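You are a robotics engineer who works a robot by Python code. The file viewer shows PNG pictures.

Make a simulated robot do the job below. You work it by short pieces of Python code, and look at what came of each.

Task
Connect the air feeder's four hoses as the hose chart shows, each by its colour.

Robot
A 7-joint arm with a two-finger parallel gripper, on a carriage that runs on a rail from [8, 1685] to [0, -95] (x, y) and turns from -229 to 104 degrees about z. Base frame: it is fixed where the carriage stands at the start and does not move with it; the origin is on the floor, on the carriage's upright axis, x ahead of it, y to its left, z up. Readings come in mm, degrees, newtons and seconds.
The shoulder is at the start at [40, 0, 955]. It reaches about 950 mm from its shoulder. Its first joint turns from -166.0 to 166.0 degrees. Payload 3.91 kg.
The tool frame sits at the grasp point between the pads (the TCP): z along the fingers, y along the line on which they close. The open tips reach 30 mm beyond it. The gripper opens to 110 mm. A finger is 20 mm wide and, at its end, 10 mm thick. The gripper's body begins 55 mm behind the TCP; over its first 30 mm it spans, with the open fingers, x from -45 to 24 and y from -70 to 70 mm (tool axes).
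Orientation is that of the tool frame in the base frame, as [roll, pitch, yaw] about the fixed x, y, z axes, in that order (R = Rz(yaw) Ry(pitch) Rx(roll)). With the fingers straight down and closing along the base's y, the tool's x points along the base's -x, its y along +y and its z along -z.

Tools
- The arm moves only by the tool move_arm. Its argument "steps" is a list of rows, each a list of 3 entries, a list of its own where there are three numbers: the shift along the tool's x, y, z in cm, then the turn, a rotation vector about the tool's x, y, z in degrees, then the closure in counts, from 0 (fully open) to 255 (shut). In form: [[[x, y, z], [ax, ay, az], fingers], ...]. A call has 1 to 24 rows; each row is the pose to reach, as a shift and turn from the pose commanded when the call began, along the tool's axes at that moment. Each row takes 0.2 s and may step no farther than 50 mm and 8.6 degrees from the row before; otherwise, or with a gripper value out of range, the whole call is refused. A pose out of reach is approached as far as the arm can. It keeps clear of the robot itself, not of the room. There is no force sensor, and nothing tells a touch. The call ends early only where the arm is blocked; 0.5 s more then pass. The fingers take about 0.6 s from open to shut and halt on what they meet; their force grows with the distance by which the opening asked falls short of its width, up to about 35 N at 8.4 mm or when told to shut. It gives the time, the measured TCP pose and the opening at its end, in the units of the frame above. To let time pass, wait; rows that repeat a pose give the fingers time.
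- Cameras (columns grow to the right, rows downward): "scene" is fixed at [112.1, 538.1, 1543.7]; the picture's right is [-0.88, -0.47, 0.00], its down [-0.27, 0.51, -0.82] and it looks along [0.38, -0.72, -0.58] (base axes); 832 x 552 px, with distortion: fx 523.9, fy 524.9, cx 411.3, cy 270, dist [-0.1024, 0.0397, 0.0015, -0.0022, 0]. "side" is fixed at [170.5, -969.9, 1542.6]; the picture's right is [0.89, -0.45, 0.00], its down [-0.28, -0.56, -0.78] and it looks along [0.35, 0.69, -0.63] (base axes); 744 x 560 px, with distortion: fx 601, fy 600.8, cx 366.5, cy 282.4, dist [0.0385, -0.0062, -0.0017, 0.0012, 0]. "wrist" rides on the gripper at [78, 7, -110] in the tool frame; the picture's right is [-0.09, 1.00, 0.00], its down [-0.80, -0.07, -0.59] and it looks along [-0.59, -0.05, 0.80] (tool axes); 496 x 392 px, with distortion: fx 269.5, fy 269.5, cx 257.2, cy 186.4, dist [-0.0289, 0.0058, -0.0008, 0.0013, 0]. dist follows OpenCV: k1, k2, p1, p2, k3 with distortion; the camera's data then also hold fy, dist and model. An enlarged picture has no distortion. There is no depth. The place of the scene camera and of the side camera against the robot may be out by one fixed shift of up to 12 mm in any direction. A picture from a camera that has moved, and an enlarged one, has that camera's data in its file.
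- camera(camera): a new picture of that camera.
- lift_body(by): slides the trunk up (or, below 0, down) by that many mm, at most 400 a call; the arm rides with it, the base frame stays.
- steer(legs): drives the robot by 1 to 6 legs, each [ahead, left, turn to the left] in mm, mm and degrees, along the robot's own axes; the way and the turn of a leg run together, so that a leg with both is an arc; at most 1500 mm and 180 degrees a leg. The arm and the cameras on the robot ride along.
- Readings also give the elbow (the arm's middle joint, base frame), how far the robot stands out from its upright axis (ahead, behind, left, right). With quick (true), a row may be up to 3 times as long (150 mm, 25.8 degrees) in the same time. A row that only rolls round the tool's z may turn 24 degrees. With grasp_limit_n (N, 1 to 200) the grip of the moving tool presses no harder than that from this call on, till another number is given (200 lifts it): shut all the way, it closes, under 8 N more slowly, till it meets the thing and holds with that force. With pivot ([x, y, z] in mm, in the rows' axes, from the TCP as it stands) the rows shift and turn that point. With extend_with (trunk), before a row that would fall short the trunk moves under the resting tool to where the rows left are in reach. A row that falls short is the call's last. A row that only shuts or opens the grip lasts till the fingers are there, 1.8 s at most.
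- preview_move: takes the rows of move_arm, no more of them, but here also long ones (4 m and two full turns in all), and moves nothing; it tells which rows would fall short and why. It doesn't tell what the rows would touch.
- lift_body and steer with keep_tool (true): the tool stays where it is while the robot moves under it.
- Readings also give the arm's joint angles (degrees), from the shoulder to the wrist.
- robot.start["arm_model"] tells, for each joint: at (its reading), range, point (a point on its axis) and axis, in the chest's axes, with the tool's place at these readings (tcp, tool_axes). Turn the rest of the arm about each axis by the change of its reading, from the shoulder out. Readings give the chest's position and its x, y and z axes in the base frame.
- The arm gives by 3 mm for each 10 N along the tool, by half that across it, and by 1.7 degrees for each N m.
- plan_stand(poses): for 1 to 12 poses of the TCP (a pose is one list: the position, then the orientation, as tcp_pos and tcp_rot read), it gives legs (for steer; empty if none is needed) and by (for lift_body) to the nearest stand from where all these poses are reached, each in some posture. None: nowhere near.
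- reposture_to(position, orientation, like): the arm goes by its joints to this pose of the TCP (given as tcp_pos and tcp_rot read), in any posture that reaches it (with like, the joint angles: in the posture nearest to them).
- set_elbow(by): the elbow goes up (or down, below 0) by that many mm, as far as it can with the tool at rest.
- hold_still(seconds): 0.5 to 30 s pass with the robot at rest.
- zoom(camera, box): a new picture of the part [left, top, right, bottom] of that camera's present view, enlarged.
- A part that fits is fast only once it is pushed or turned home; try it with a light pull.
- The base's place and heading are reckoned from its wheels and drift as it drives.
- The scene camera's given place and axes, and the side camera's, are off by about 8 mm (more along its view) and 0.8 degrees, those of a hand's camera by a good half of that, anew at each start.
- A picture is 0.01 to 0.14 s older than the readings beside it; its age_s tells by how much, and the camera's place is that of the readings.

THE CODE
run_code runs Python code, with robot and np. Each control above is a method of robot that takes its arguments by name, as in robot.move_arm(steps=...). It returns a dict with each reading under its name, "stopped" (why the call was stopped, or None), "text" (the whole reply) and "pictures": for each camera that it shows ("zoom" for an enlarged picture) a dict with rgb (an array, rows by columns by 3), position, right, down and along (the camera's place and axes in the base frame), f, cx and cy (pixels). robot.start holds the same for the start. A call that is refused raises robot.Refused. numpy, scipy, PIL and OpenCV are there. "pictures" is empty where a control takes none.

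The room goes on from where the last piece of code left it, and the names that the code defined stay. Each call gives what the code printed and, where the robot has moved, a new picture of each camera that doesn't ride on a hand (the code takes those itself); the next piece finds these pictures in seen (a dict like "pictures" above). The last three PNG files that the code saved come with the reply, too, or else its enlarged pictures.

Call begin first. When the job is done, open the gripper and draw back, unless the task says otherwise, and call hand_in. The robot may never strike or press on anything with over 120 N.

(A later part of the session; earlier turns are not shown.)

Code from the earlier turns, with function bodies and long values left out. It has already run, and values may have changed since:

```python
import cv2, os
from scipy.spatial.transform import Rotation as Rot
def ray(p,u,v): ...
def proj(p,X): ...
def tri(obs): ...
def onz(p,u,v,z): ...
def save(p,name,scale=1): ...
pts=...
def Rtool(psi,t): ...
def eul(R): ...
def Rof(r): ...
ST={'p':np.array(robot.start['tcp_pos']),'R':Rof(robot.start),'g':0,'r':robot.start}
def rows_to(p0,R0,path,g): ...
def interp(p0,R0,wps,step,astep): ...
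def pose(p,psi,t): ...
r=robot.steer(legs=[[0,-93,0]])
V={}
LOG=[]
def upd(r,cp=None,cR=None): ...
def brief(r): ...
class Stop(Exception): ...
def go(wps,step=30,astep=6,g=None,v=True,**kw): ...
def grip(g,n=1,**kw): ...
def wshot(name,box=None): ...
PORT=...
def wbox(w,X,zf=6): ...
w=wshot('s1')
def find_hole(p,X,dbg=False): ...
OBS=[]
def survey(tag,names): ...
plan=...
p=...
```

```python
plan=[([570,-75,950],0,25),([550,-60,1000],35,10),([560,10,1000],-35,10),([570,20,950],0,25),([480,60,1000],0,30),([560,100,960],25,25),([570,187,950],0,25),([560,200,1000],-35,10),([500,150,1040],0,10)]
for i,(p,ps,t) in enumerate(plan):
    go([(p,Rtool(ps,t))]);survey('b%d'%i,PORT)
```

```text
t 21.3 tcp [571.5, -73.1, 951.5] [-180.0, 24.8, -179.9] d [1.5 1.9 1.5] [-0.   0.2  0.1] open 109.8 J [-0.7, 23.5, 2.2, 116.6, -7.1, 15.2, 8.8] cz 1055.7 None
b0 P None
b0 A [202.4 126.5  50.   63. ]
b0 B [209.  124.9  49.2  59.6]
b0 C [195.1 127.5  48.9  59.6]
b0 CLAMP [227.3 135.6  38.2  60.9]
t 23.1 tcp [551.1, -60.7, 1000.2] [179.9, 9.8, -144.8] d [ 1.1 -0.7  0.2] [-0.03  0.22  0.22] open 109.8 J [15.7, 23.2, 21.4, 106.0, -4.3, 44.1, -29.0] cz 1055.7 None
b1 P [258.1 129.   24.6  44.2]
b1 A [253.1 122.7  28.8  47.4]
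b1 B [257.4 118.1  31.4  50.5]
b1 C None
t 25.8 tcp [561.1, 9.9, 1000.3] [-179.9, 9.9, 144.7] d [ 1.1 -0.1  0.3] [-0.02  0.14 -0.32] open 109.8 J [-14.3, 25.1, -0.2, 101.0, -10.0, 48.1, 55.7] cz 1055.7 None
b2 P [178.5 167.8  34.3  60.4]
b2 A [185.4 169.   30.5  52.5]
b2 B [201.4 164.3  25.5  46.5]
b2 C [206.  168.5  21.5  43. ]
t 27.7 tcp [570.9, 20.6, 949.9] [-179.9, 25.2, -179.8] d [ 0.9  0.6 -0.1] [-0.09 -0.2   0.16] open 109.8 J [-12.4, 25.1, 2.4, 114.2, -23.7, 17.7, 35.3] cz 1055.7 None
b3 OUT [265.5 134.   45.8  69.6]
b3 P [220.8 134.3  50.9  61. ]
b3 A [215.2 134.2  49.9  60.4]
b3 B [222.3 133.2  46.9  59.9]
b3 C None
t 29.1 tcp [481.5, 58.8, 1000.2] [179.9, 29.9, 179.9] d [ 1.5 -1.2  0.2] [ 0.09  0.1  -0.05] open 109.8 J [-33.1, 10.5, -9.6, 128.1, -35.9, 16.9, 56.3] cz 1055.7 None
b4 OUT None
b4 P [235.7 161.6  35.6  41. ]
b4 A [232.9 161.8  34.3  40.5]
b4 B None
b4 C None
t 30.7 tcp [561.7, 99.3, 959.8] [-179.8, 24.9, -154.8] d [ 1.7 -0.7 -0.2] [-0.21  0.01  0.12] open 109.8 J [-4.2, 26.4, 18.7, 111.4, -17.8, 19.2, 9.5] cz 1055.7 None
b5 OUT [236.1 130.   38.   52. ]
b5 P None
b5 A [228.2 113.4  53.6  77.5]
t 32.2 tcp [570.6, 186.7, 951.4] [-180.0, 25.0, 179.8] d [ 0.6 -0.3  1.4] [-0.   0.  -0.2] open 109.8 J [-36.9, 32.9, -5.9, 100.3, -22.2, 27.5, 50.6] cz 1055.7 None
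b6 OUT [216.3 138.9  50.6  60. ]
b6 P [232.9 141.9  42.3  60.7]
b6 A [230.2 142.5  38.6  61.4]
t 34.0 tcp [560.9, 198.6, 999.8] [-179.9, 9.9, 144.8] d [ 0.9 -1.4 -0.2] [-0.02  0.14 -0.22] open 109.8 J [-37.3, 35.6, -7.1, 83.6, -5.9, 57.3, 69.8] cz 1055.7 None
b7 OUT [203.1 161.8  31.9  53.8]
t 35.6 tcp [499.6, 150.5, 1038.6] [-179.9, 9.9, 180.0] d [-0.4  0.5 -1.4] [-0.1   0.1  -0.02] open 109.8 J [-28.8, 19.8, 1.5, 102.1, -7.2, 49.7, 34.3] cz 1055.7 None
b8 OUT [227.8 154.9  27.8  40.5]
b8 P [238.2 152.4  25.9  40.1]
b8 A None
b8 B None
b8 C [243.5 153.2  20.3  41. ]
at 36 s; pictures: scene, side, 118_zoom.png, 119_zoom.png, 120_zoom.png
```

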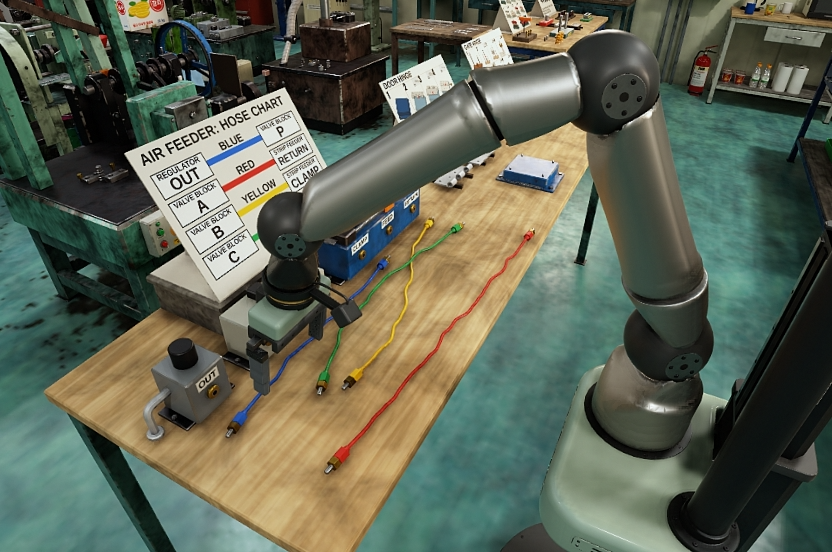

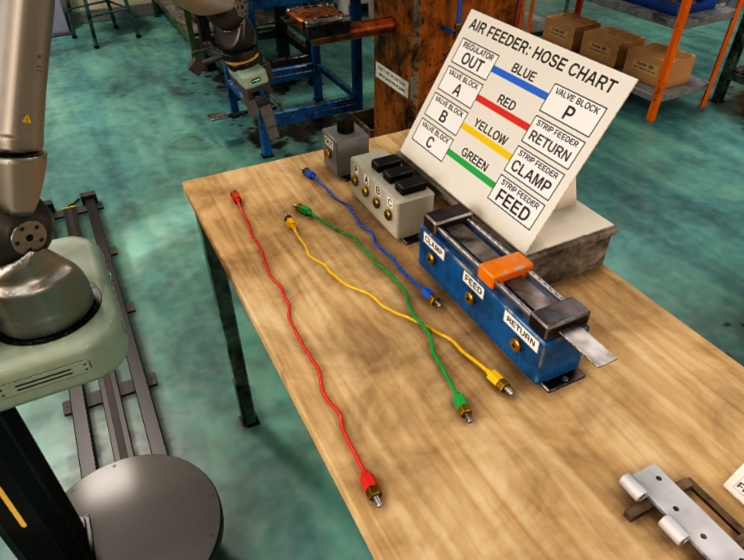

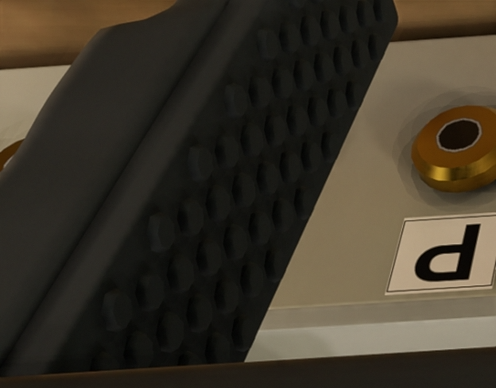

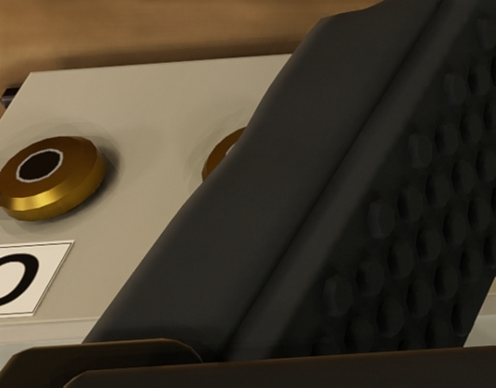

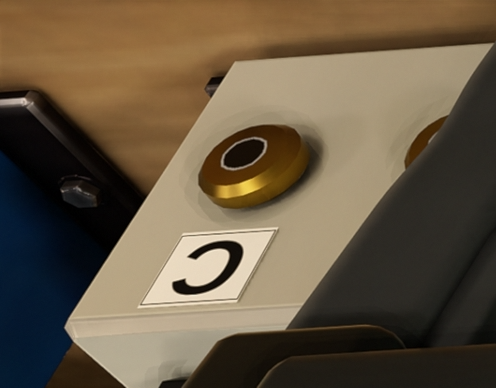

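```python
from scipy.optimize import least_squares
# nominal camera in tool frame from pictures
Cs=[];Ps=[]
for k,p in V.items():
    if 'cp' in p:
        Cs.append(p['tR'].T@np.stack([p['right'],p['down'],p['along']],1));Ps.append(p['tR'].T@(p['position']-p['tp']))
print(np.mean(Ps,0),np.std(Ps,0))
C0=Rot.from_matrix(np.array(Cs)).mean().as_matrix();P0=np.mean(Ps,0);print(C0)
print('mean d',np.mean([l[2] for l in LOG],0),np.std([l[2] for l in LOG],0),np.mean([l[3] for l in LOG],0),np.std([l[3] for l in LOG],0))
names=list(PORT)
def fit(mode,fs=False):
    def res(x):
        Pc=P0+x[:3];Cc=C0@Rot.from_rotvec(x[3:6]/100).as_matrix();out=[]
        for tag,n,k,e in OBS:
            p=V[k];tp,tR=(p['cp'],p['cR']) if mode=='c' else (p['tp'],p['tR'])
            X=x[7+3*names.index(n):][:3];c=(tR@Cc).T@(X-tp-tR@Pc)
            s=1+(x[6]/100 if fs else 0)
            out+=[(c[0]*s-(e[0][0]-p['cx'])/p['f']*c[2]),(c[1]*s-(e[0][1]-p['cy'])/p['f']*c[2])]
        return np.r_[out,x[:3]/10,x[3:6]/2,x[6]]
    x0=np.r_[np.zeros(7),np.array([PORT[n] for n in names]).ravel()]
    s=least_squares(res,x0,loss='soft_l1');r=res(s.x)[:-7]
    print(mode,'rms',r.std(),'dP',s.x[:3],'dR deg',np.degrees(s.x[3:6]/100),s.x[6]);print(s.x[7:].reshape(-1,3))
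    return s.x,r.reshape(-1,2)
xc,rc=fit('c');xm,rm=fit('m');_=fit('c',True)
for o,a,b in zip(OBS,rc,rm):print(o[0],o[1],a,b)
```

```text
[  77.49    6.53 -109.92] [0.73 0.87 0.76]
[[-0.09 -0.8  -0.59]
 [ 1.   -0.07 -0.05]
 [-0.   -0.59  0.8 ]]
mean d [ 0.75 -0.05  0.24] [0.92 0.82 1.12] [-0.05  0.04  0.  ] [0.09 0.15 0.16]
c rms 0.5689937900914328 dP [-1.57 -0.09 -9.44] dR deg [ 0.94 -0.78 -0.09] -4.622318878001227e-21
[[ 650.8   181.95  902.43]
 [ 649.84   41.84  902.2 ]
 [ 650.46   -8.62  901.44]
 [ 649.58  -58.58  902.04]
 [ 649.75 -108.65  901.83]
 [ 646.11 -268.46  903.09]
 [ 647.28 -388.39  902.35]
 [ 646.15 -508.17  902.62]]
m rms 0.5004919768836238 dP [ 3.98 -1.32 -2.95] dR deg [-0.2  -0.6   0.03] -1.0010012055159418e-21
[[ 650.07  180.48  899.68]
 [ 650.4    40.72  899.06]
 [ 649.73   -8.94  899.3 ]
 [ 649.52  -58.93  899.12]
 [ 649.85 -109.25  898.31]
 [ 649.21 -268.76  897.94]
 [ 647.78 -388.77  899.38]
 [ 647.11 -508.43  899.79]]
c rms 0.5685473021963302 dP [-1.81 -0.14 -9.03] dR deg [ 0.94 -0.77 -0.09] -0.17277184991308608
[[ 650.84  181.95  902.39]
 [ 649.82   41.85  902.2 ]
 [ 650.49   -8.61  901.4 ]
 [ 649.53  -58.55  902.06]
 [ 649.71 -108.67  901.86]
 [ 646.15 -268.46  903.05]
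 [ 647.26 -388.4   902.35]
 [ 646.07 -508.16  902.65]]
s1 FEED [ 0.47 -0.42] [0.43 0.48]
a0 FEED [-0.22 -0.26] [-0.81 -0.68]
a0 RETURN [-0.3  -0.27] [-0.64 -0.32]
a1 RETURN [0.44 1.87] [ 0.43 -0.46]
a2 FEED [0.15 0.28] [ 0.74 -0.27]
a2 RETURN [ 0.24 -0.67] [0.21 0.06]
a3 CLAMP [-0.74  0.36] [-0.53  0.11]
a3 FEED [-0.19  1.29] [-0.37  0.18]
a4 C [ 0.13 -0.47] [0.7  1.39]
a4 CLAMP [0.47 0.12] [1.15 1.31]
a5 B [ 0.48 -1.09] [-0.32  0.21]
a5 C [-0.04 -0.94] [-1.14 -0.16]
a5 CLAMP [ 0.36 -0.82] [-0.23 -0.31]
a5 FEED [ 0.14 -0.32] [-0.2   0.65]
a5 RETURN [ 0.11 -0.1 ] [-0.12  1.02]
a6 P [-0.21  0.61] [ 0.76 -0.09]
a6 B [-0.77  0.53] [ 1.11 -0.32]
a6 C [-0.79  0.61] [ 0.57 -0.56]
a6 FEED [-0.13  0.09] [ 0.42 -0.03]
b0 A [0.79 0.69] [-0.25  0.28]
b0 B [1.1 0.9] [-0.46  0.22]
b0 C [1.31 0.92] [-0.74 -0.16]
b0 CLAMP [0.01 0.55] [-0.   -0.44]
b1 P [-0.27  0.18] [-0.32 -0.09]
b1 A [-1.26 -0.25] [0.18 0.04]
b1 B [-1.04 -0.38] [-0.01 -0.  ]
b2 P [-0.13 -0.37] [0.18 0.34]
b2 A [-0.1  -0.12] [ 0.27 -0.04]
b2 B [-0.42 -0.04] [ 0.23 -0.26]
b2 C [-0.36  0.15] [ 0.43 -0.63]
b3 OUT [ 0.18 -0.31] [0.01 0.04]
b3 P [ 0.43 -0.31] [-0.51  0.17]
b3 A [ 0.38 -0.4 ] [-0.21  0.15]
b3 B [ 0.63 -0.15] [-0.3   0.01]
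b4 P [-0.    1.04] [ 0.45 -0.69]
b4 A [0.09 0.69] [ 0.68 -0.66]
b5 OUT [-1.09  0.79] [0.3  0.39]
b5 A [-0.08 -0.04] [-0.4   0.52]
b6 OUT [-0.06 -0.05] [-0.24 -0.79]
b6 P [-0.38 -0.52] [ 0.   -0.58]
b6 A [-0.17 -0.79] [-0.23 -0.5 ]
b7 OUT [-0.27 -0.35] [ 0.18 -0.23]
b8 OUT [ 0.53 -0.04] [-0.38  0.5 ]
b8 P [ 0.28 -0.37] [-0.35  0.77]
b8 C [ 0.05 -0.12] [-0.23  0.37]
at 36 s; pictures: none, as the robot has not moved
```

```python
X=[420,165,858]
ims=[]
for i,(p,ps,t) in enumerate([([420,165,930],0,15),([440,165,960],0,-15),([420,150,940],85,10)]):
    go([(p,Rtool(ps,t))]);w=wshot('r%d'%i)
    z=wshot('r%dz'%i,wbox(w,X,3.5));ims.append(z['rgb']);save(z,'r%d.png'%i,2)
```

```text
t 37.2 tcp [419.4, 165.4, 930.4] [179.9, 14.9, 179.8] d [-0.6  0.4  0.4] [ 0.1   0.1  -0.17] open 109.8 J [-41.2, 21.4, -3.3, 122.2, -18.4, 25.7, 54.2] cz 1055.7 None
t 38.7 tcp [440.7, 164.3, 959.4] [179.8, -15.1, 180.0] d [ 0.7 -0.7 -0.6] [ 0.19  0.1  -0.05] open 109.8 J [-21.0, 31.0, 11.3, 100.0, 2.4, 62.4, 29.9] cz 1055.7 None
t 42.0 tcp [420.8, 149.9, 940.4] [179.9, 9.9, -94.9] d [ 0.8 -0.1  0.4] [-0.09  0.11  0.12] open 109.8 J [-1.2, 24.6, 32.7, 119.0, -8.7, 34.4, -47.4] cz 1055.7 None
at 42 s; pictures: scene, side, r0.png, r1.png, r2.png
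```

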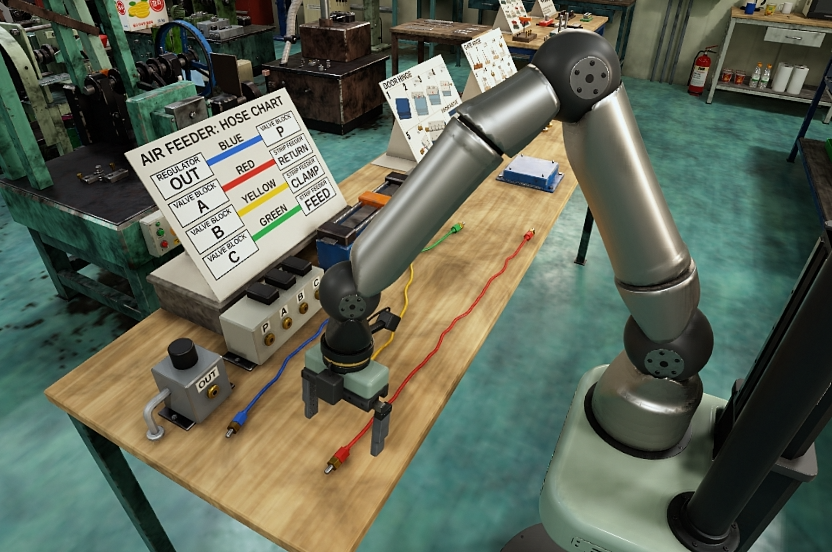

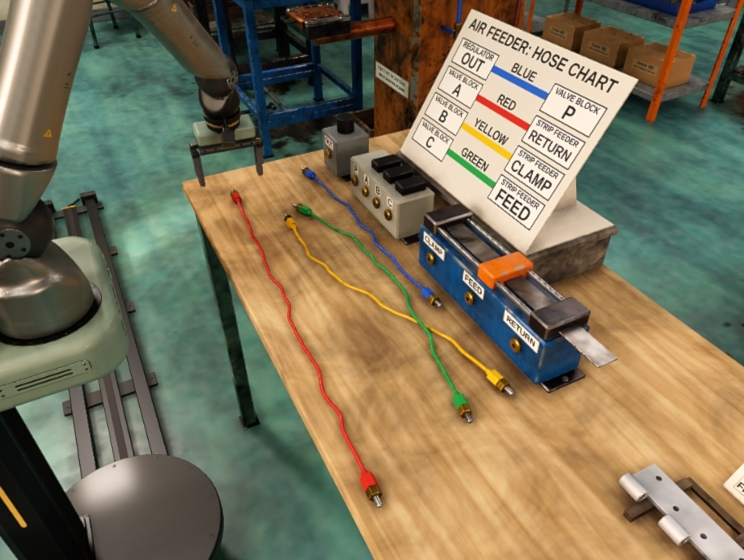

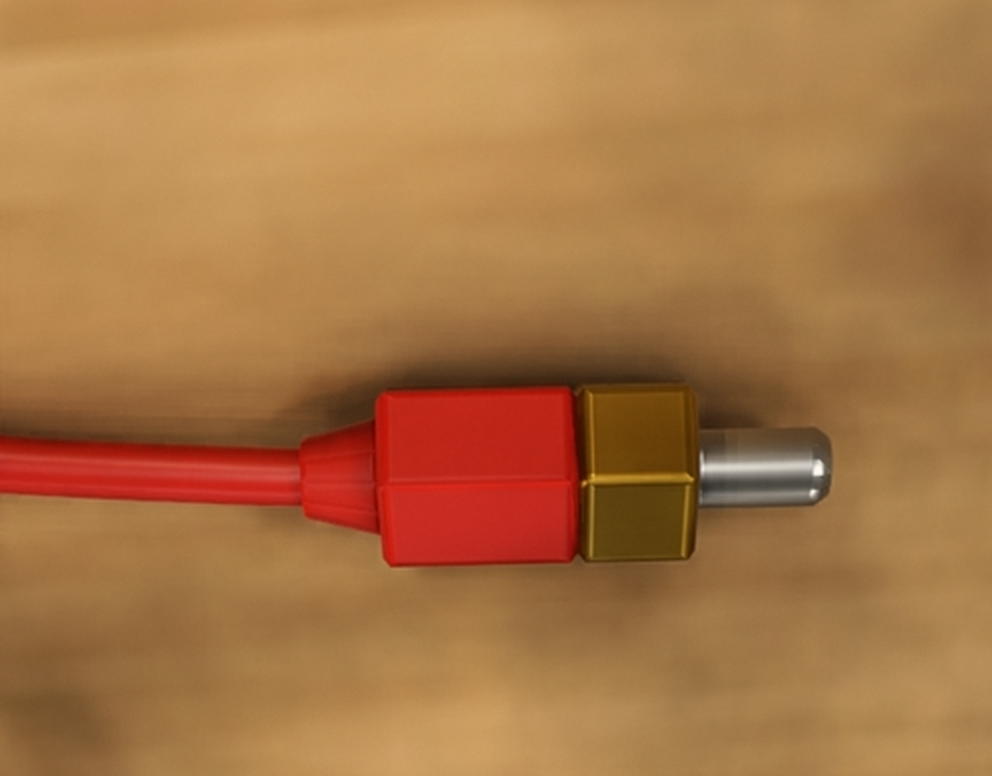

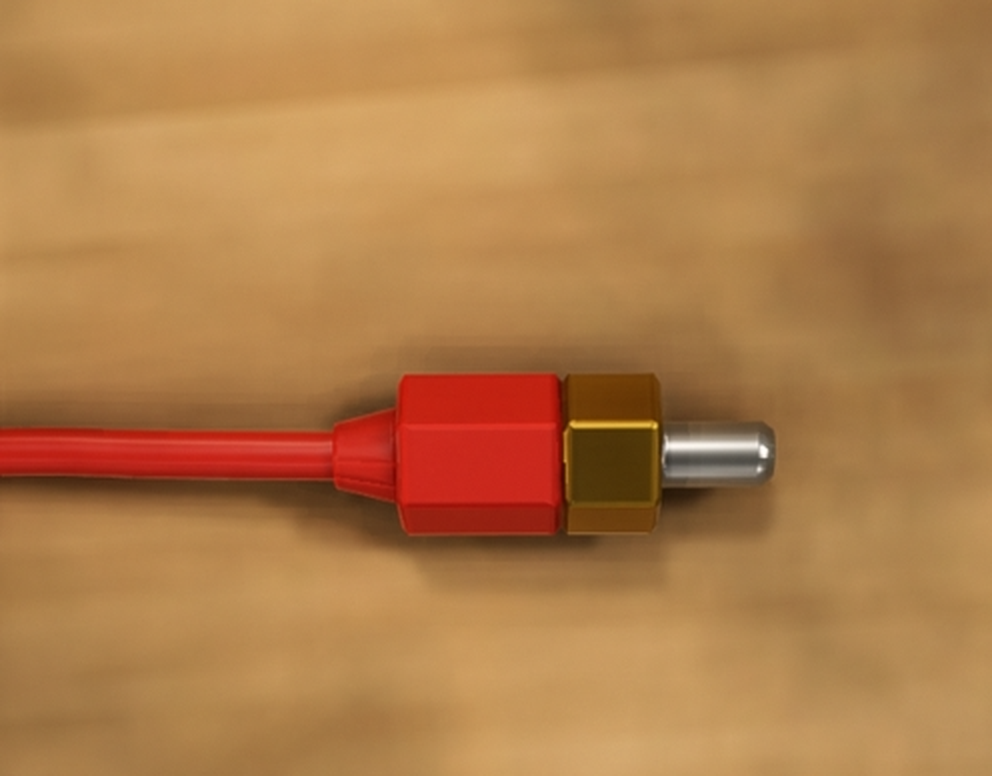

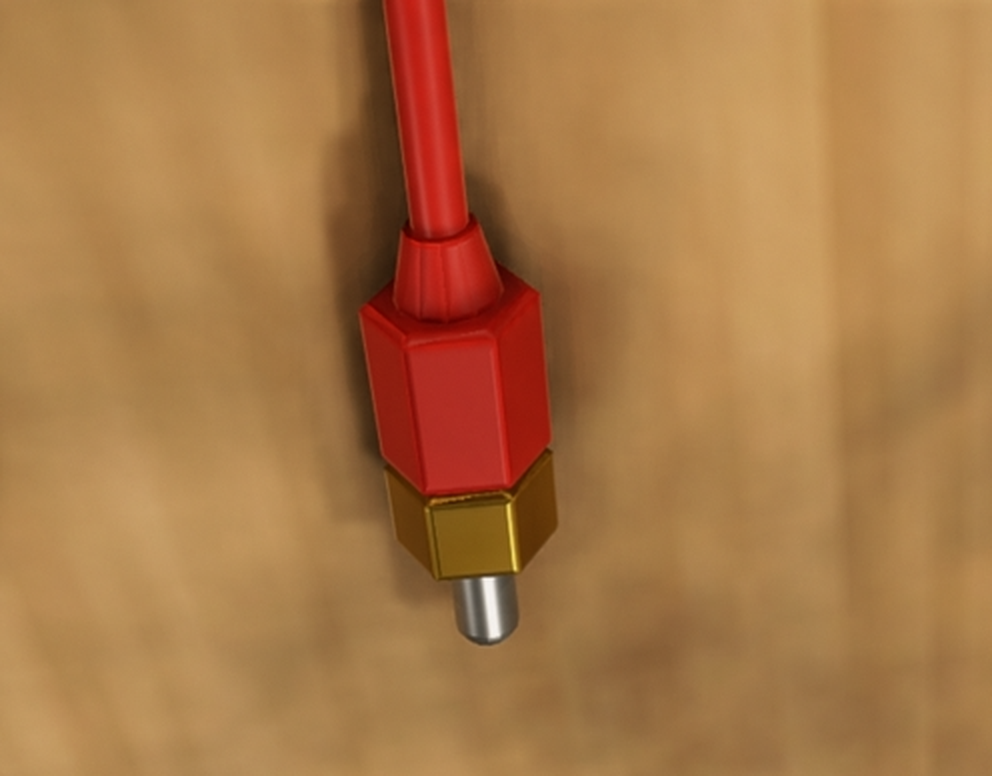

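```python
P0=np.array([77.6,6.6,-109.9])
def toolpose(p,wc=0.2):
    Rc=np.stack([p['right'],p['down'],p['along']],1)
    R2=Rc@C0.T
    R=Rot.from_matrix(np.array([p['tR'],R2,p['cR']])).mean(weights=[1,1,2*wc/(1-wc)*2]).as_matrix()
    t2=p['position']-R@P0
    t=(1-wc)*(p['tp']+t2)/2+wc*(p['cp']+np.array([0.6,0,0.2]))
    return t,R
def fit2(wc):
    TP={k:toolpose(V[k],wc) for _,_,k,_ in OBS}
    def res(x):
        Pc=P0+x[:3];Cc=C0@Rot.from_rotvec(x[3:6]/100).as_matrix();out=[]
        for tag,n,k,e in OBS:
            p=V[k];tp,tR=TP[k]
            X=x[6+3*names.index(n):][:3];c=(tR@Cc).T@(X-tp-tR@Pc)
            out+=[(c[0]-(e[0][0]-p['cx'])/p['f']*c[2]),(c[1]-(e[0][1]-p['cy'])/p['f']*c[2])]
        return np.r_[out,x[:3]/4*.7,x[3:6]/0.6*.7]
    x0=np.r_[np.zeros(6),np.array([PORT[n] for n in names]).ravel()]
    s=least_squares(res,x0);r=res(s.x)[:-6]
    print(wc,'rms',r.std(),'dP',s.x[:3],'dR deg',np.degrees(s.x[3:6]/100))
    return s.x
for wc in(0.001,0.2,0.35,0.5,0.7):x=fit2(wc)
x=fit2(0.35);print(x[6:].reshape(-1,3))
CAL={'P':P0+x[:3],'C':C0@Rot.from_rotvec(x[3:6]/100).as_matrix()}
def wc_(p):
    t,R=toolpose(p,0.35);q=dict(p);Rc=R@CAL['C'];q['position']=t+R@CAL['P'];q['right'],q['down'],q['along']=Rc.T;q['et']=t;q['eR']=R
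    return q
def h(u,v,s=2):return ((u+.5)/s-.5,(v+.5)/s-.5)
a,b,c=[wc_(V['r%dz'%i]) for i in range(3)]
F={'boot':[(a,301,478),(b,334,457),(c,439,224)],'tip':[(a,831,465),(b,775,454)],
'rn':[(a,388,487),(b,408,425),(c,496,340)],'rf':[(a,393,562),(b,410,503),(c,410,347)],'fn':[(a,570,482),(b,555,425),(c,508,484)],'ff':[(a,570,559),(b,555,503),(c,427,490)],
'bn':[(a,686,480),(b,654,424),(c,516,571)],'bf':[(a,684,557),(b,652,504),(c,439,577)]}
for k,o in F.items():
    print(k,*tri([(p,*h(u,v)) for p,u,v in o]))
print(a['f'],b['f'],a['position'],b['position'])
```

```text
0.001 rms 0.3407426862542661 dP [ 2.24 -1.4  -4.93] dR deg [ 0.08 -0.58  0.02]
0.2 rms 0.3024235550501577 dP [ 1.54 -1.05 -5.53] dR deg [ 0.23 -0.62 -0.01]
0.35 rms 0.3180061601045088 dP [ 1.06 -0.84 -6.03] dR deg [ 0.34 -0.64 -0.03]
0.5 rms 0.35809758521027174 dP [ 0.6  -0.67 -6.55] dR deg [ 0.46 -0.67 -0.04]
0.7 rms 0.4345606924664666 dP [ 0.02 -0.47 -7.28] dR deg [ 0.6  -0.69 -0.06]
0.35 rms 0.3180061601045088 dP [ 1.06 -0.84 -6.03] dR deg [ 0.34 -0.64 -0.03]
[[ 651.39  181.56  900.74]
 [ 650.7    41.51  900.68]
 [ 650.87   -8.75  900.29]
 [ 650.2   -58.72  900.46]
 [ 650.33 -108.77  900.15]
 [ 648.31 -268.62  900.51]
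 [ 648.15 -388.41  900.75]
 [ 646.98 -508.16  901.21]]
boot [424.95 141.73 861.62] [0.44651783597012723, 0.35311374549851127, 0.41832562283031943]
tip [429.57 195.59 860.21] [0.18251261149563433, 0.18251261149568354]
rn [421.03 151.54 869.59] [0.2094042482372973, 0.1578157928924144, 0.11772566551557338]
rf [430.01 150.77 869.49] [0.23604261134874363, 0.2878116295295269, 0.17602980369638896]
fn [422.6  169.05 869.41] [0.2621858828798505, 0.22205068375161574, 0.27205461087639576]
ff [431.64 168.34 869.37] [0.1638485300478731, 0.2229426373239613, 0.11246949765941763]
bn [423.49 180.5  869.68] [0.40502389742575673, 0.09059063059746804, 0.4380079582212913]
bf [432.58 179.89 869.63] [0.26687625751030075, 0.3201084101837844, 0.22143721108820477]
922.4 925.9 [ 314.27  170.87 1021.91] [ 395.05  170.14 1092.49]
at 42 s; pictures: none, as the robot has not moved
```

```python
for n,q in zip(names,x[6:].reshape(-1,3)):PORT[n]=q
ZT=851.5
go([([420,100,1050],Rtool(40,10)),([330,-350,1150],Rtool(0,0))],step=45,astep=8)
S=dict(robot.start['pictures']['scene']);D=dict(robot.start['pictures']['side'])
SZ={'scene':(832,552),'side':(744,560)}
def fzoom(cam,X,zf=6,base=None):
    b=base or {'scene':S,'side':D}[cam];W,H=SZ[cam];u,v=proj(b,X)[0];hw=W/2/zf;hh=H/2/zf
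    u=np.clip(u,hw,W-hw);v=np.clip(v,hh,H-hh)
    p=dict(robot.zoom(camera=cam,box=[int(round(t)) for t in(u-hw,v-hh,u+hw,v+hh)])['pictures']['zoom']);p['cam']=cam
    return p
FO=[];tiles=[]
for cam in('scene','side'):
    for n in names:
        X=PORT[n]+np.array([8,9,5]);p=fzoom(cam,X);e=find_hole(p,X)
        u,v=proj(p,X)[0]
        print(cam,n,None if e is None else np.round([*e[0],*e[1]],1),u,v)
        if e is not None:u,v=e[0]
        FO.append([cam,n,p,None if e is None else e[0],(u,v)])
        t=cv2.resize(p['rgb'][int(v)-40:int(v)+40,int(u)-40:int(u)+40],None,fx=3,fy=3,interpolation=cv2.INTER_CUBIC)
        if e is not None: cv2.circle(t,(int((u-int(u)+40.5)*3),int((v-int(v)+40.5)*3)),2,(255,0,0),-1)
        tiles.append(t)
save(np.vstack([np.hstack(tiles[i:i+4]) for i in range(0,16,4)]),'t.png')
rs=fzoom('scene',[435,180,865]);rd=fzoom('side',[435,180,865]);save(rs,'rs.png');save(rd,'rd.png')
```

```text
t 45.9 tcp [331.6, -349.4, 1149.9] [179.8, 0.0, -180.0] d [ 1.6  0.6 -0.1] [0.2 0.  0. ] open 109.8 J [29.3, -0.2, -11.8, 109.2, 0.0, 71.2, -41.3] cz 1055.7 None
scene OUT [445.8 274.   18.4  33.9] 423.82851187658594 270.59225469225765
scene P [438.3 273.   15.3  29.1] 419.6962284865043 270.27771267545745
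scene A [438.4 278.4  14.   27.3] 420.35607266292266 275.5685526388507
scene B [437.5 278.   13.   25.8] 421.50354159683536 275.59255215633397
scene C [435.5 278.   12.1  25.1] 420.00582292755735 276.00135455033796
scene CLAMP [427.6 277.3   9.5  21.9] 417.8267349995554 274.9351881574351
scene FEED [423.9 278.8   7.4  20. ] 414.72835164809226 276.0169269244626
scene RETURN [421.7 282.7   6.1  17.7] 416.0624630793415 278.6762450918084
side OUT None 372.5519125717303 280.7870005501636
side P [351.9 287.2   6.9  22.4] 369.7279017287851 280.6142250515768
side A [354.9 284.8   7.7  23.6] 374.10855421144817 280.44351275818315
side B [355.3 287.1   7.3  22.5] 373.342257306781 282.79576961038805
side C [353.7 284.4   7.6  23.3] 372.83336026012876 281.26668210309253
side CLAMP [358.7 286.8  11.   27.1] 373.2865103467892 283.66879919550934
side FEED [357.4 286.4  12.9  29.3] 371.302190620428 282.04778218587455
side RETURN None 373.4570843046781 282.9664020786018
at 46 s; pictures: scene, side, t.png, rs.png, rd.png
```

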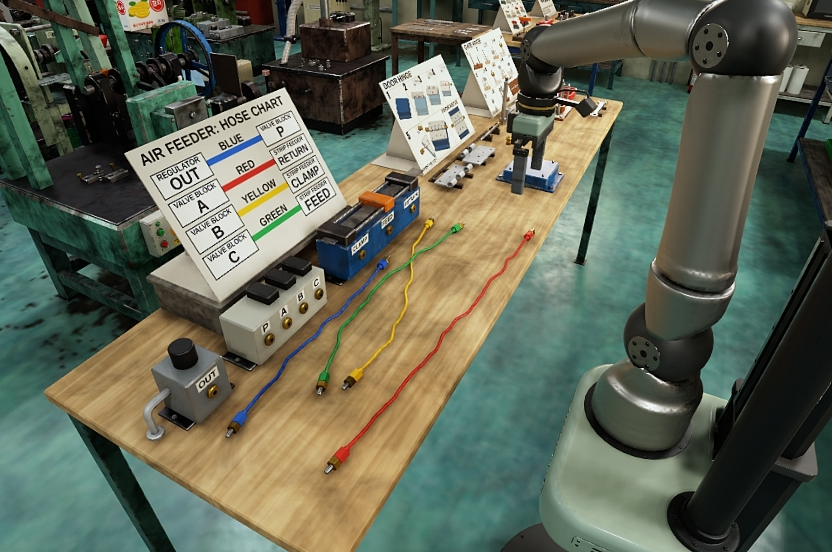

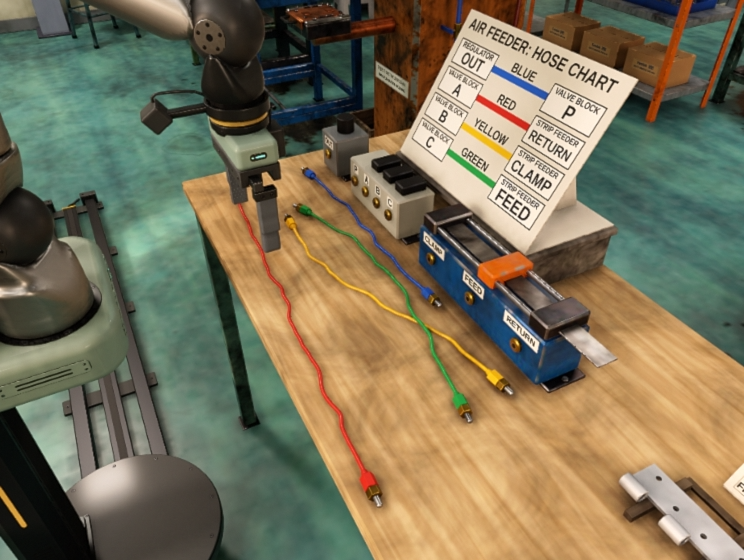

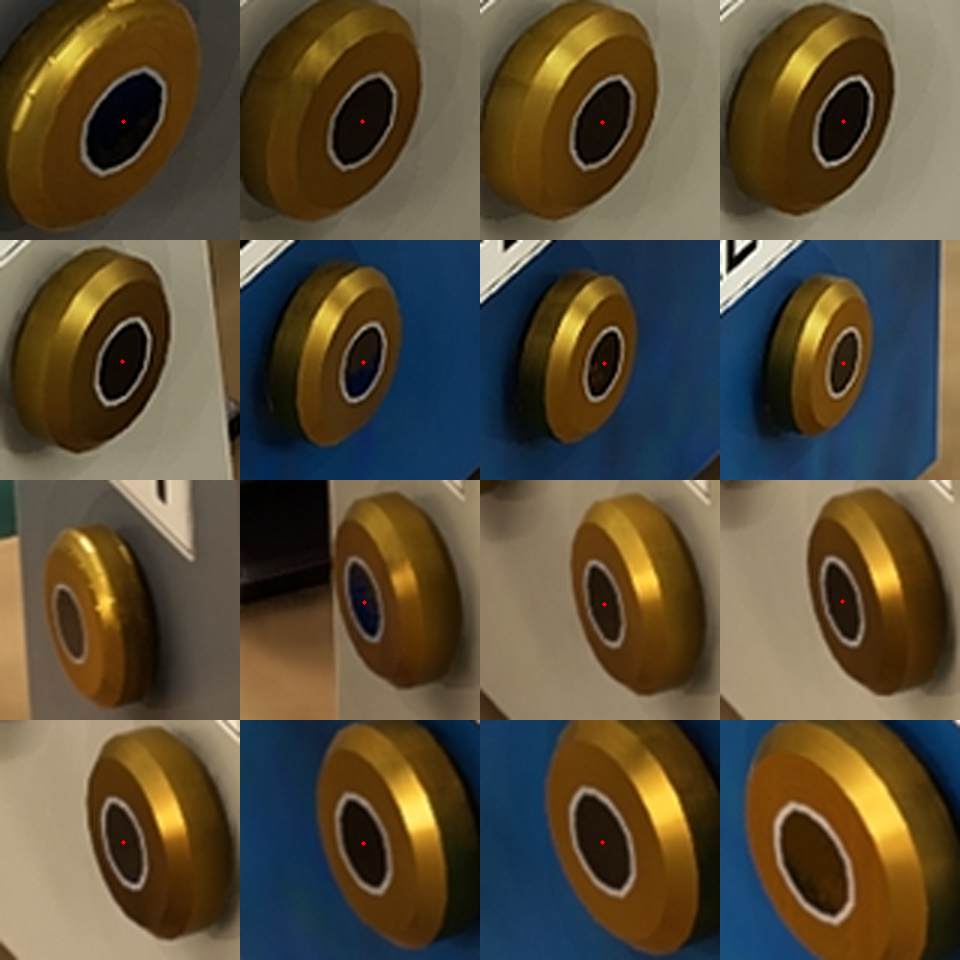

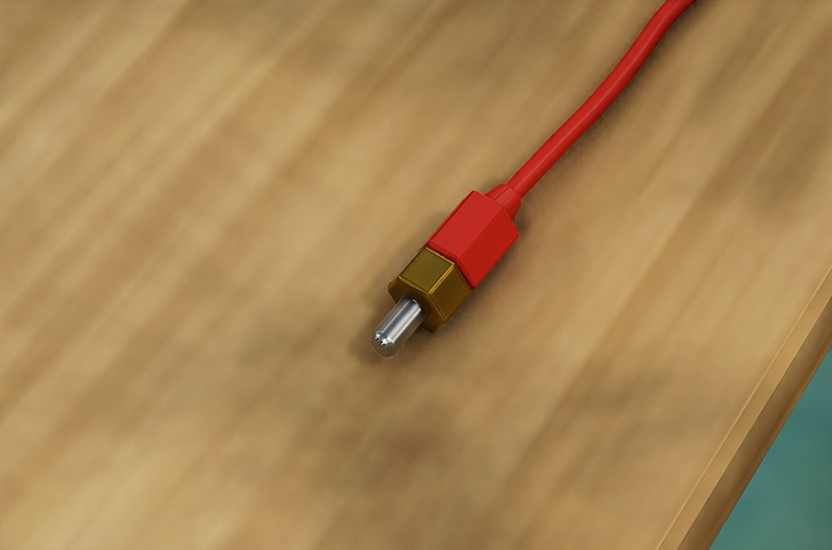

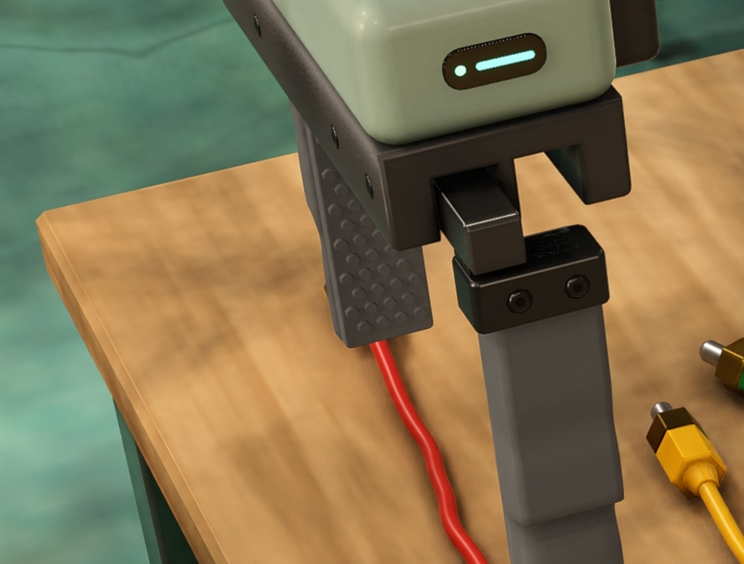

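```python
for o in FO:
    if o[0]=='side' and o[1]=='OUT':o[3]=(354.8,287.5)
    if o[0]=='side' and o[1]=='RETURN':o[3]=(363.8,289.2)
FC={}
def corr(p,x):
    q=dict(p);R=Rot.from_rotvec(np.radians(x[3:])).as_matrix();q['position']=np.array(p['position'])+x[:3]
    for k in('right','down','along'):q[k]=R@np.array(p[k])
    return q
for cam in('scene','side'):
    ob=[(o[2],PORT[o[1]],o[3],1) for o in FO if o[0]==cam]
    if cam=='scene':ob+=[(rs,[429.6,195.6,860.4],(383,348),.5),(rs,[423.5,180.5,869.6],(430,291),.5),(rs,[430,150.8,869.5],(474,193),.5)]
    else:ob+=[(rd,[320.8,-294.8,1120],(345,348),.3),(rd,[340.8,-294.8,1120],(434,328),.3)]
    def res(x):
        out=[]
        for p,X,uv,w in ob:
            q=corr(p,x);out+=list(w*(proj(q,X)[0]-uv)/q['f']*np.dot(X-q['position'],q['along'])/0.3)
        return np.r_[out,x[:3]/10,x[3:]/0.8]
    s=least_squares(res,np.zeros(6));FC[cam]=s.x;print(cam,s.x);print((res(s.x)[:-6]*.3).reshape(-1,2).T)
S0,D0=robot.start['pictures']['scene'],robot.start['pictures']['side']
S=corr(S0,FC['scene']);D=corr(D0,FC['side'])
def fzoom(cam,X,zf=6):
    b={'scene':S,'side':D}[cam];W,H=SZ[cam];u,v=proj(b,X)[0];hw=W/2/zf;hh=H/2/zf
    u=np.clip(u,hw,W-hw);v=np.clip(v,hh,H-hh)
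    p=dict(robot.zoom(camera=cam,box=[int(round(t)) for t in(u-hw,v-hh,u+hw,v+hh)])['pictures']['zoom']);p['cam']=cam
    return corr(p,FC[cam])
for n in names:
    print(n,PORT[n],*tri([(corr(o[2],FC[o[0]]),*o[3]) for o in FO if o[1]==n]))
for k,(a,b) in list(pts.items())[8:]:
    print(k,*tri([(S,*a),(D,*b)]),onz(S,*a,860.5),onz(D,*b,860.5))
za=fzoom('scene',[670,120,900],3);zb=fzoom('side',[660,-400,900],2.5);zc=fzoom('side',[660,80,900],4)
save(za,'a.png');save(zb,'b.png');save(zc,'c.png')
```

```text
scene [10.1  -1.55  1.91 -0.18  0.86 -0.37]
[[ 0.09 -0.03 -0.23 -0.03 -0.25  0.43 -0.3   0.19 -0.26  0.28  0.25]
 [-0.08 -0.03 -0.07  0.05  0.19  0.16  0.13 -0.24  0.03 -0.1  -0.14]]
side [  3.48  -6.88 -10.63   0.36   0.43  -0.15]
[[-0.41 -0.18  0.4   0.08  0.57 -0.3   0.13 -0.17 -0.14 -0.17]
 [-0.17 -0.46  0.21  0.13  0.43  0.27 -0.05 -0.29 -0.01 -0.17]]
OUT [651.39 181.56 900.74] [651.76 181.53 900.43] [0.07614277729779681, 0.07614277729779256]
P [650.7   41.51 900.68] [650.87  41.34 900.28] [0.08786479227076031, 0.08786479227086881]
A [650.87  -8.75 900.29] [650.51  -8.54 900.49] [0.034848074101073566, 0.034848074101158026]
B [650.2  -58.72 900.46] [650.17 -58.61 900.55] [0.005608549202178193, 0.005608549202007061]
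C [ 650.33 -108.77  900.15] [ 649.85 -108.5   900.67] [0.026805460567637204, 0.026805460567680725]
CLAMP [ 648.31 -268.62  900.51] [ 648.79 -268.44  900.58] [0.01799928215957592, 0.01799928215953518]
FEED [ 648.15 -388.41  900.75] [ 647.96 -388.49  900.84] [0.01774350986457439, 0.017743509864290727]
RETURN [ 646.98 -508.16  901.21] [ 647.29 -508.2   900.74] [0.04621473551820073, 0.04621473551836908]
blue1 [604.62 213.69 859.19] [0.18842129370797345, 0.1884212937078343] [603.47 214.35 860.5 ] [604.   211.56 860.5 ]
blue2 [ 628.33 -339.64  857.46] [0.10683071262609448, 0.10683071262587875] [ 625.96 -335.69  860.5 ] [ 626.41 -342.45  860.5 ]
gr1 [527.68  74.04 860.33] [0.547798907731225, 0.5477989077311856] [528.21  73.99 860.5 ] [526.97  73.34 860.5 ]
gr2 [ 534.91 -565.66  857.21] [1.2970297602445422, 1.2970297602446899] [ 531.43 -559.42  860.5 ] [ 534.61 -567.26  860.5 ]
ye1 [496.97  46.74 859.9 ] [0.653088141938545, 0.6530881419385548] [497.38  46.97 860.5 ] [495.96  45.35 860.5 ]
ye2 [ 616.37 -552.33  857.86] [0.07246021479466816, 0.0724602147948485] [ 614.57 -548.21  860.5 ] [ 614.56 -554.02  860.5 ]
red1 [430.81 193.27 858.7 ] [0.47623818558006026, 0.476238185580154] [430.52 194.09 860.5 ] [429.61 189.8  860.5 ]
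red2 [ 364.08 -623.79  861.03] [0.006217453961583799, 0.006217453961571885] [ 364.26 -624.7   860.5 ] [ 364.23 -623.51  860.5 ]
at 46 s; pictures: a.png, b.png, c.png
```

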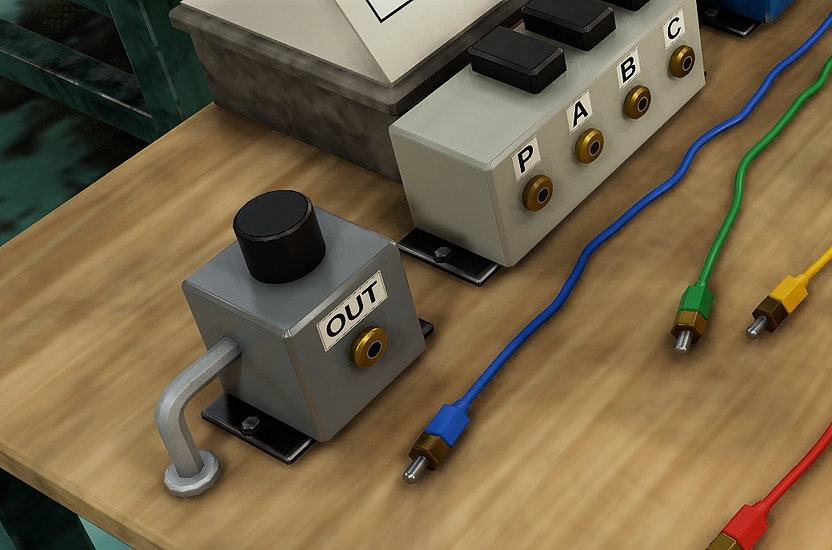

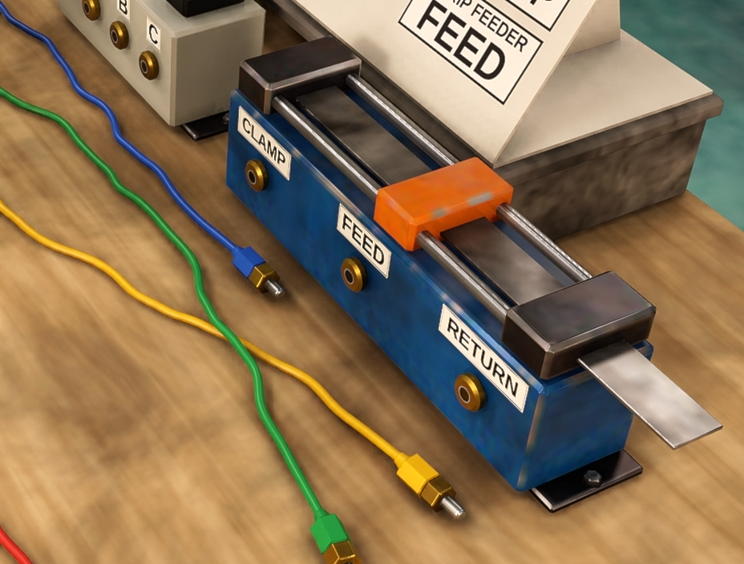

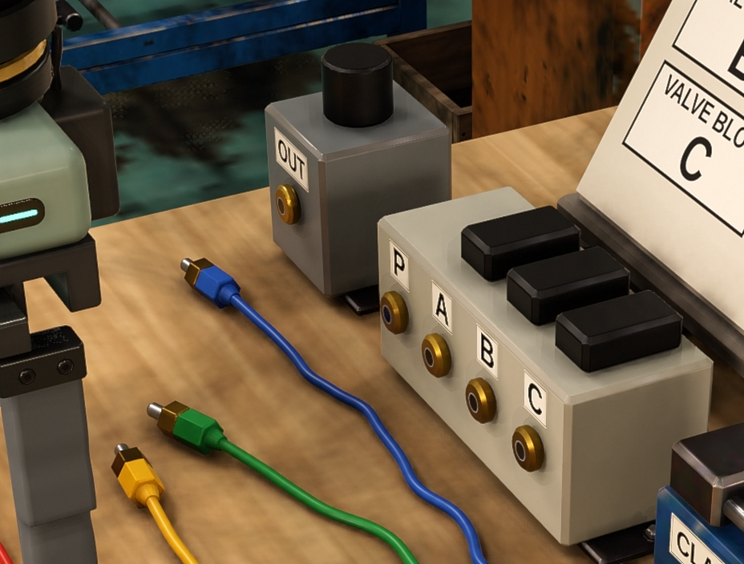

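```python
for n in names:
    PORT[n]=tri([(corr(o[2],FC[o[0]]),*o[3]) for o in FO if o[1]==n])[0]
def onx(p,u,v,x):
    o,d=ray(p,u,v);return o+d*(x-o[0])/d[0]
print('reg top front +y',*tri([(za,287,332),(zc,266,107)]),'-y',*tri([(za,396,241),(zc,322,158)]),'knob',*tri([(za,273,213),(zc,357,55)]))
print('reg bottom',onz(za,322,442,ZT),onz(zc,330,297,ZT))
print('valve top',*tri([(za,489,168),(zc,379,219)]),onx(zc,568,398,657),onz(za,506,268,ZT),onz(zc,566,545,ZT))
print('sol',*tri([(za,530,72),(zc,462,231)]))
print('feeder',onz(zb,520,490,ZT),onz(zb,227,186,ZT),onx(zb,540,388,654),onx(zb,232,92,656),onx(zb,548,345,660),onx(zb,504,312,660),onx(zb,375,192,660),onx(zb,412,220,660))
print('table corners',onz(S,45,392,ZT),onz(D,183,182,ZT),onz(D,375,559,ZT))
print('hinge stuff',onz(D,622,515,ZT),onz(D,650,470,ZT+15),onz(S,500,183,ZT),onz(S,552,193,ZT),onz(S,430,182,ZT))
def topview(pics,xr=(300,800),yr=(-800,330),z=ZT+4,s=1.0):
    ys=np.arange(yr[1],yr[0],-1/s);xs=np.arange(xr[1],xr[0],-1/s)
    XX,YY=np.meshgrid(xs,ys,indexing='ij');Pw=np.stack([XX.ravel(),YY.ravel(),np.full(XX.size,z)],1);out=[]
    for p in pics:
        Xc=Pw-p['position'];a=Xc@p['right']/(Xc@p['along']);b=Xc@p['down']/(Xc@p['along'])
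        d=p.get('dist',None)
        if d is not None:
            r2=a*a+b*b;k=1+d[0]*r2+d[1]*r2*r2;a,b=a*k+2*d[2]*a*b+d[3]*(r2+2*a*a),b*k+d[2]*(r2+2*b*b)+2*d[3]*a*b
        u=(a*p['f']+p['cx']).reshape(XX.shape).astype(np.float32);v=(b*(p.get('fy') or p['f'])+p['cy']).reshape(XX.shape).astype(np.float32)
        im=cv2.remap(p['rgb'],u,v,cv2.INTER_CUBIC)
        for y in range(int(np.ceil(yr[0]/100))*100,yr[1],100):
            c=int((yr[1]-y)*s);im[::4,min(c,im.shape[1]-1)]=255;cv2.putText(im,str(y),(c+2,12),0,.45,(255,255,255),1)
        for x_ in range(int(np.ceil(xr[0]/100))*100,xr[1],100):
            c=min(int((xr[1]-x_)*s),im.shape[0]-1);im[c,::4]=255;cv2.putText(im,str(x_),(2,c-2),0,.45,(255,255,255),1)
        out.append(im)
    return np.vstack(out)
save(topview([S,D]),'top.png')
```

```text
reg top front +y [662.26 218.47 944.21] [1.1781625719763258, 1.1781625719764421] -y [661.74 142.49 944.4 ] [0.13625181288586935, 0.13625181288595112] knob [702.18 181.1  980.28] [0.27571512064763437, 0.27571512064765474]
reg bottom [668.59 217.31 851.5 ] [667.75 153.82 851.5 ]
valve top [660.82  69.25 940.83] [0.11772831434071399, 0.11772831434077168] [ 657.   -141.37  945.81] [667.91  66.69 851.5 ] [ 666.12 -127.55  851.5 ]
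sol [678.6    5.62 960.2 ] [1.6201462358831313, 1.6201462358832877]
feeder [ 664.07 -550.79  851.5 ] [ 663.67 -214.62  851.5 ] [ 654.   -556.02  944.81] [ 656.   -226.14  944.14] [ 660.   -549.08  968.54] [ 660.   -513.06  963.91] [ 660.   -388.71  964.48] [ 660.   -426.01  968.6 ]
table corners [956.06 302.47 851.5 ] [344.09 296.84 851.5 ] [ 330.31 -675.29  851.5 ]
hinge stuff [ 620.29 -761.75  851.5 ] [ 686.8  -737.17  866.5 ] [ 535.33 -858.51  851.5 ] [ 378.66 -873.68  851.5 ] [ 722.06 -759.4   851.5 ]
at 46 s; pictures: top.png
```

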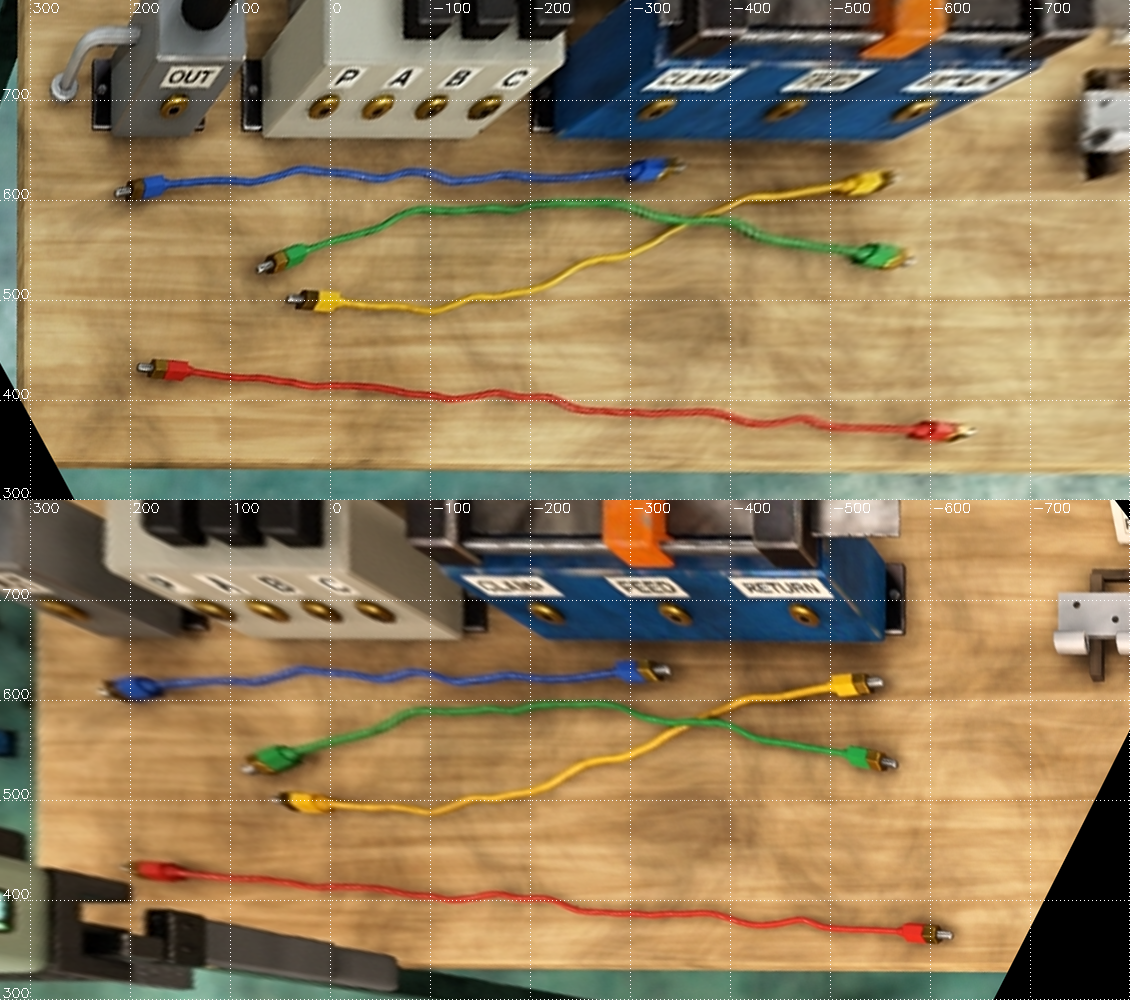

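```python
grip(170)
def overlay(p,segs,name,s=1,col=(0,255,255)):
    im=cv2.resize(p['rgb'],None,fx=s,fy=s,interpolation=cv2.INTER_CUBIC).copy()
    for sg in segs:
        uv=(proj(p,np.array(sg))+.5)*s-.5
        cv2.polylines(im,[np.round(uv*16).astype(np.int32)],False,col,1,cv2.LINE_AA,4)
    if name: save(im,name)
    return im
def boxsegs(lo,hi):
    import itertools
    c=[np.array(q,float) for q in itertools.product(*zip(lo,hi))]
    return [[c[i],c[j]] for i in range(8) for j in range(i) if (c[i]!=c[j]).sum()==1]
w=wc_(wshot('g1'));t,R=w['et'],w['eR'];o=ST['r']['opening']/2
segs=boxsegs([-24,-55,-72],[24,55,-55])+boxsegs([-10,o,10],[10,o+10,30])+boxsegs([-10,-o-10,10],[10,-o,30])
segs=[[t+R@a for a in s] for s in segs]
overlay(fzoom('side',t+[0,0,45],3),segs,'a.png');overlay(fzoom('scene',t+[0,0,45],4),segs,'b.png')
z=wc_(wshot('g1z',wbox(w,t+R@[0,0,15],3.2)));overlay(z,segs[12:],'c.png',2)
```

```text
opening 36.9
at 47 s; pictures: scene, side, a.png, b.png, c.png
```

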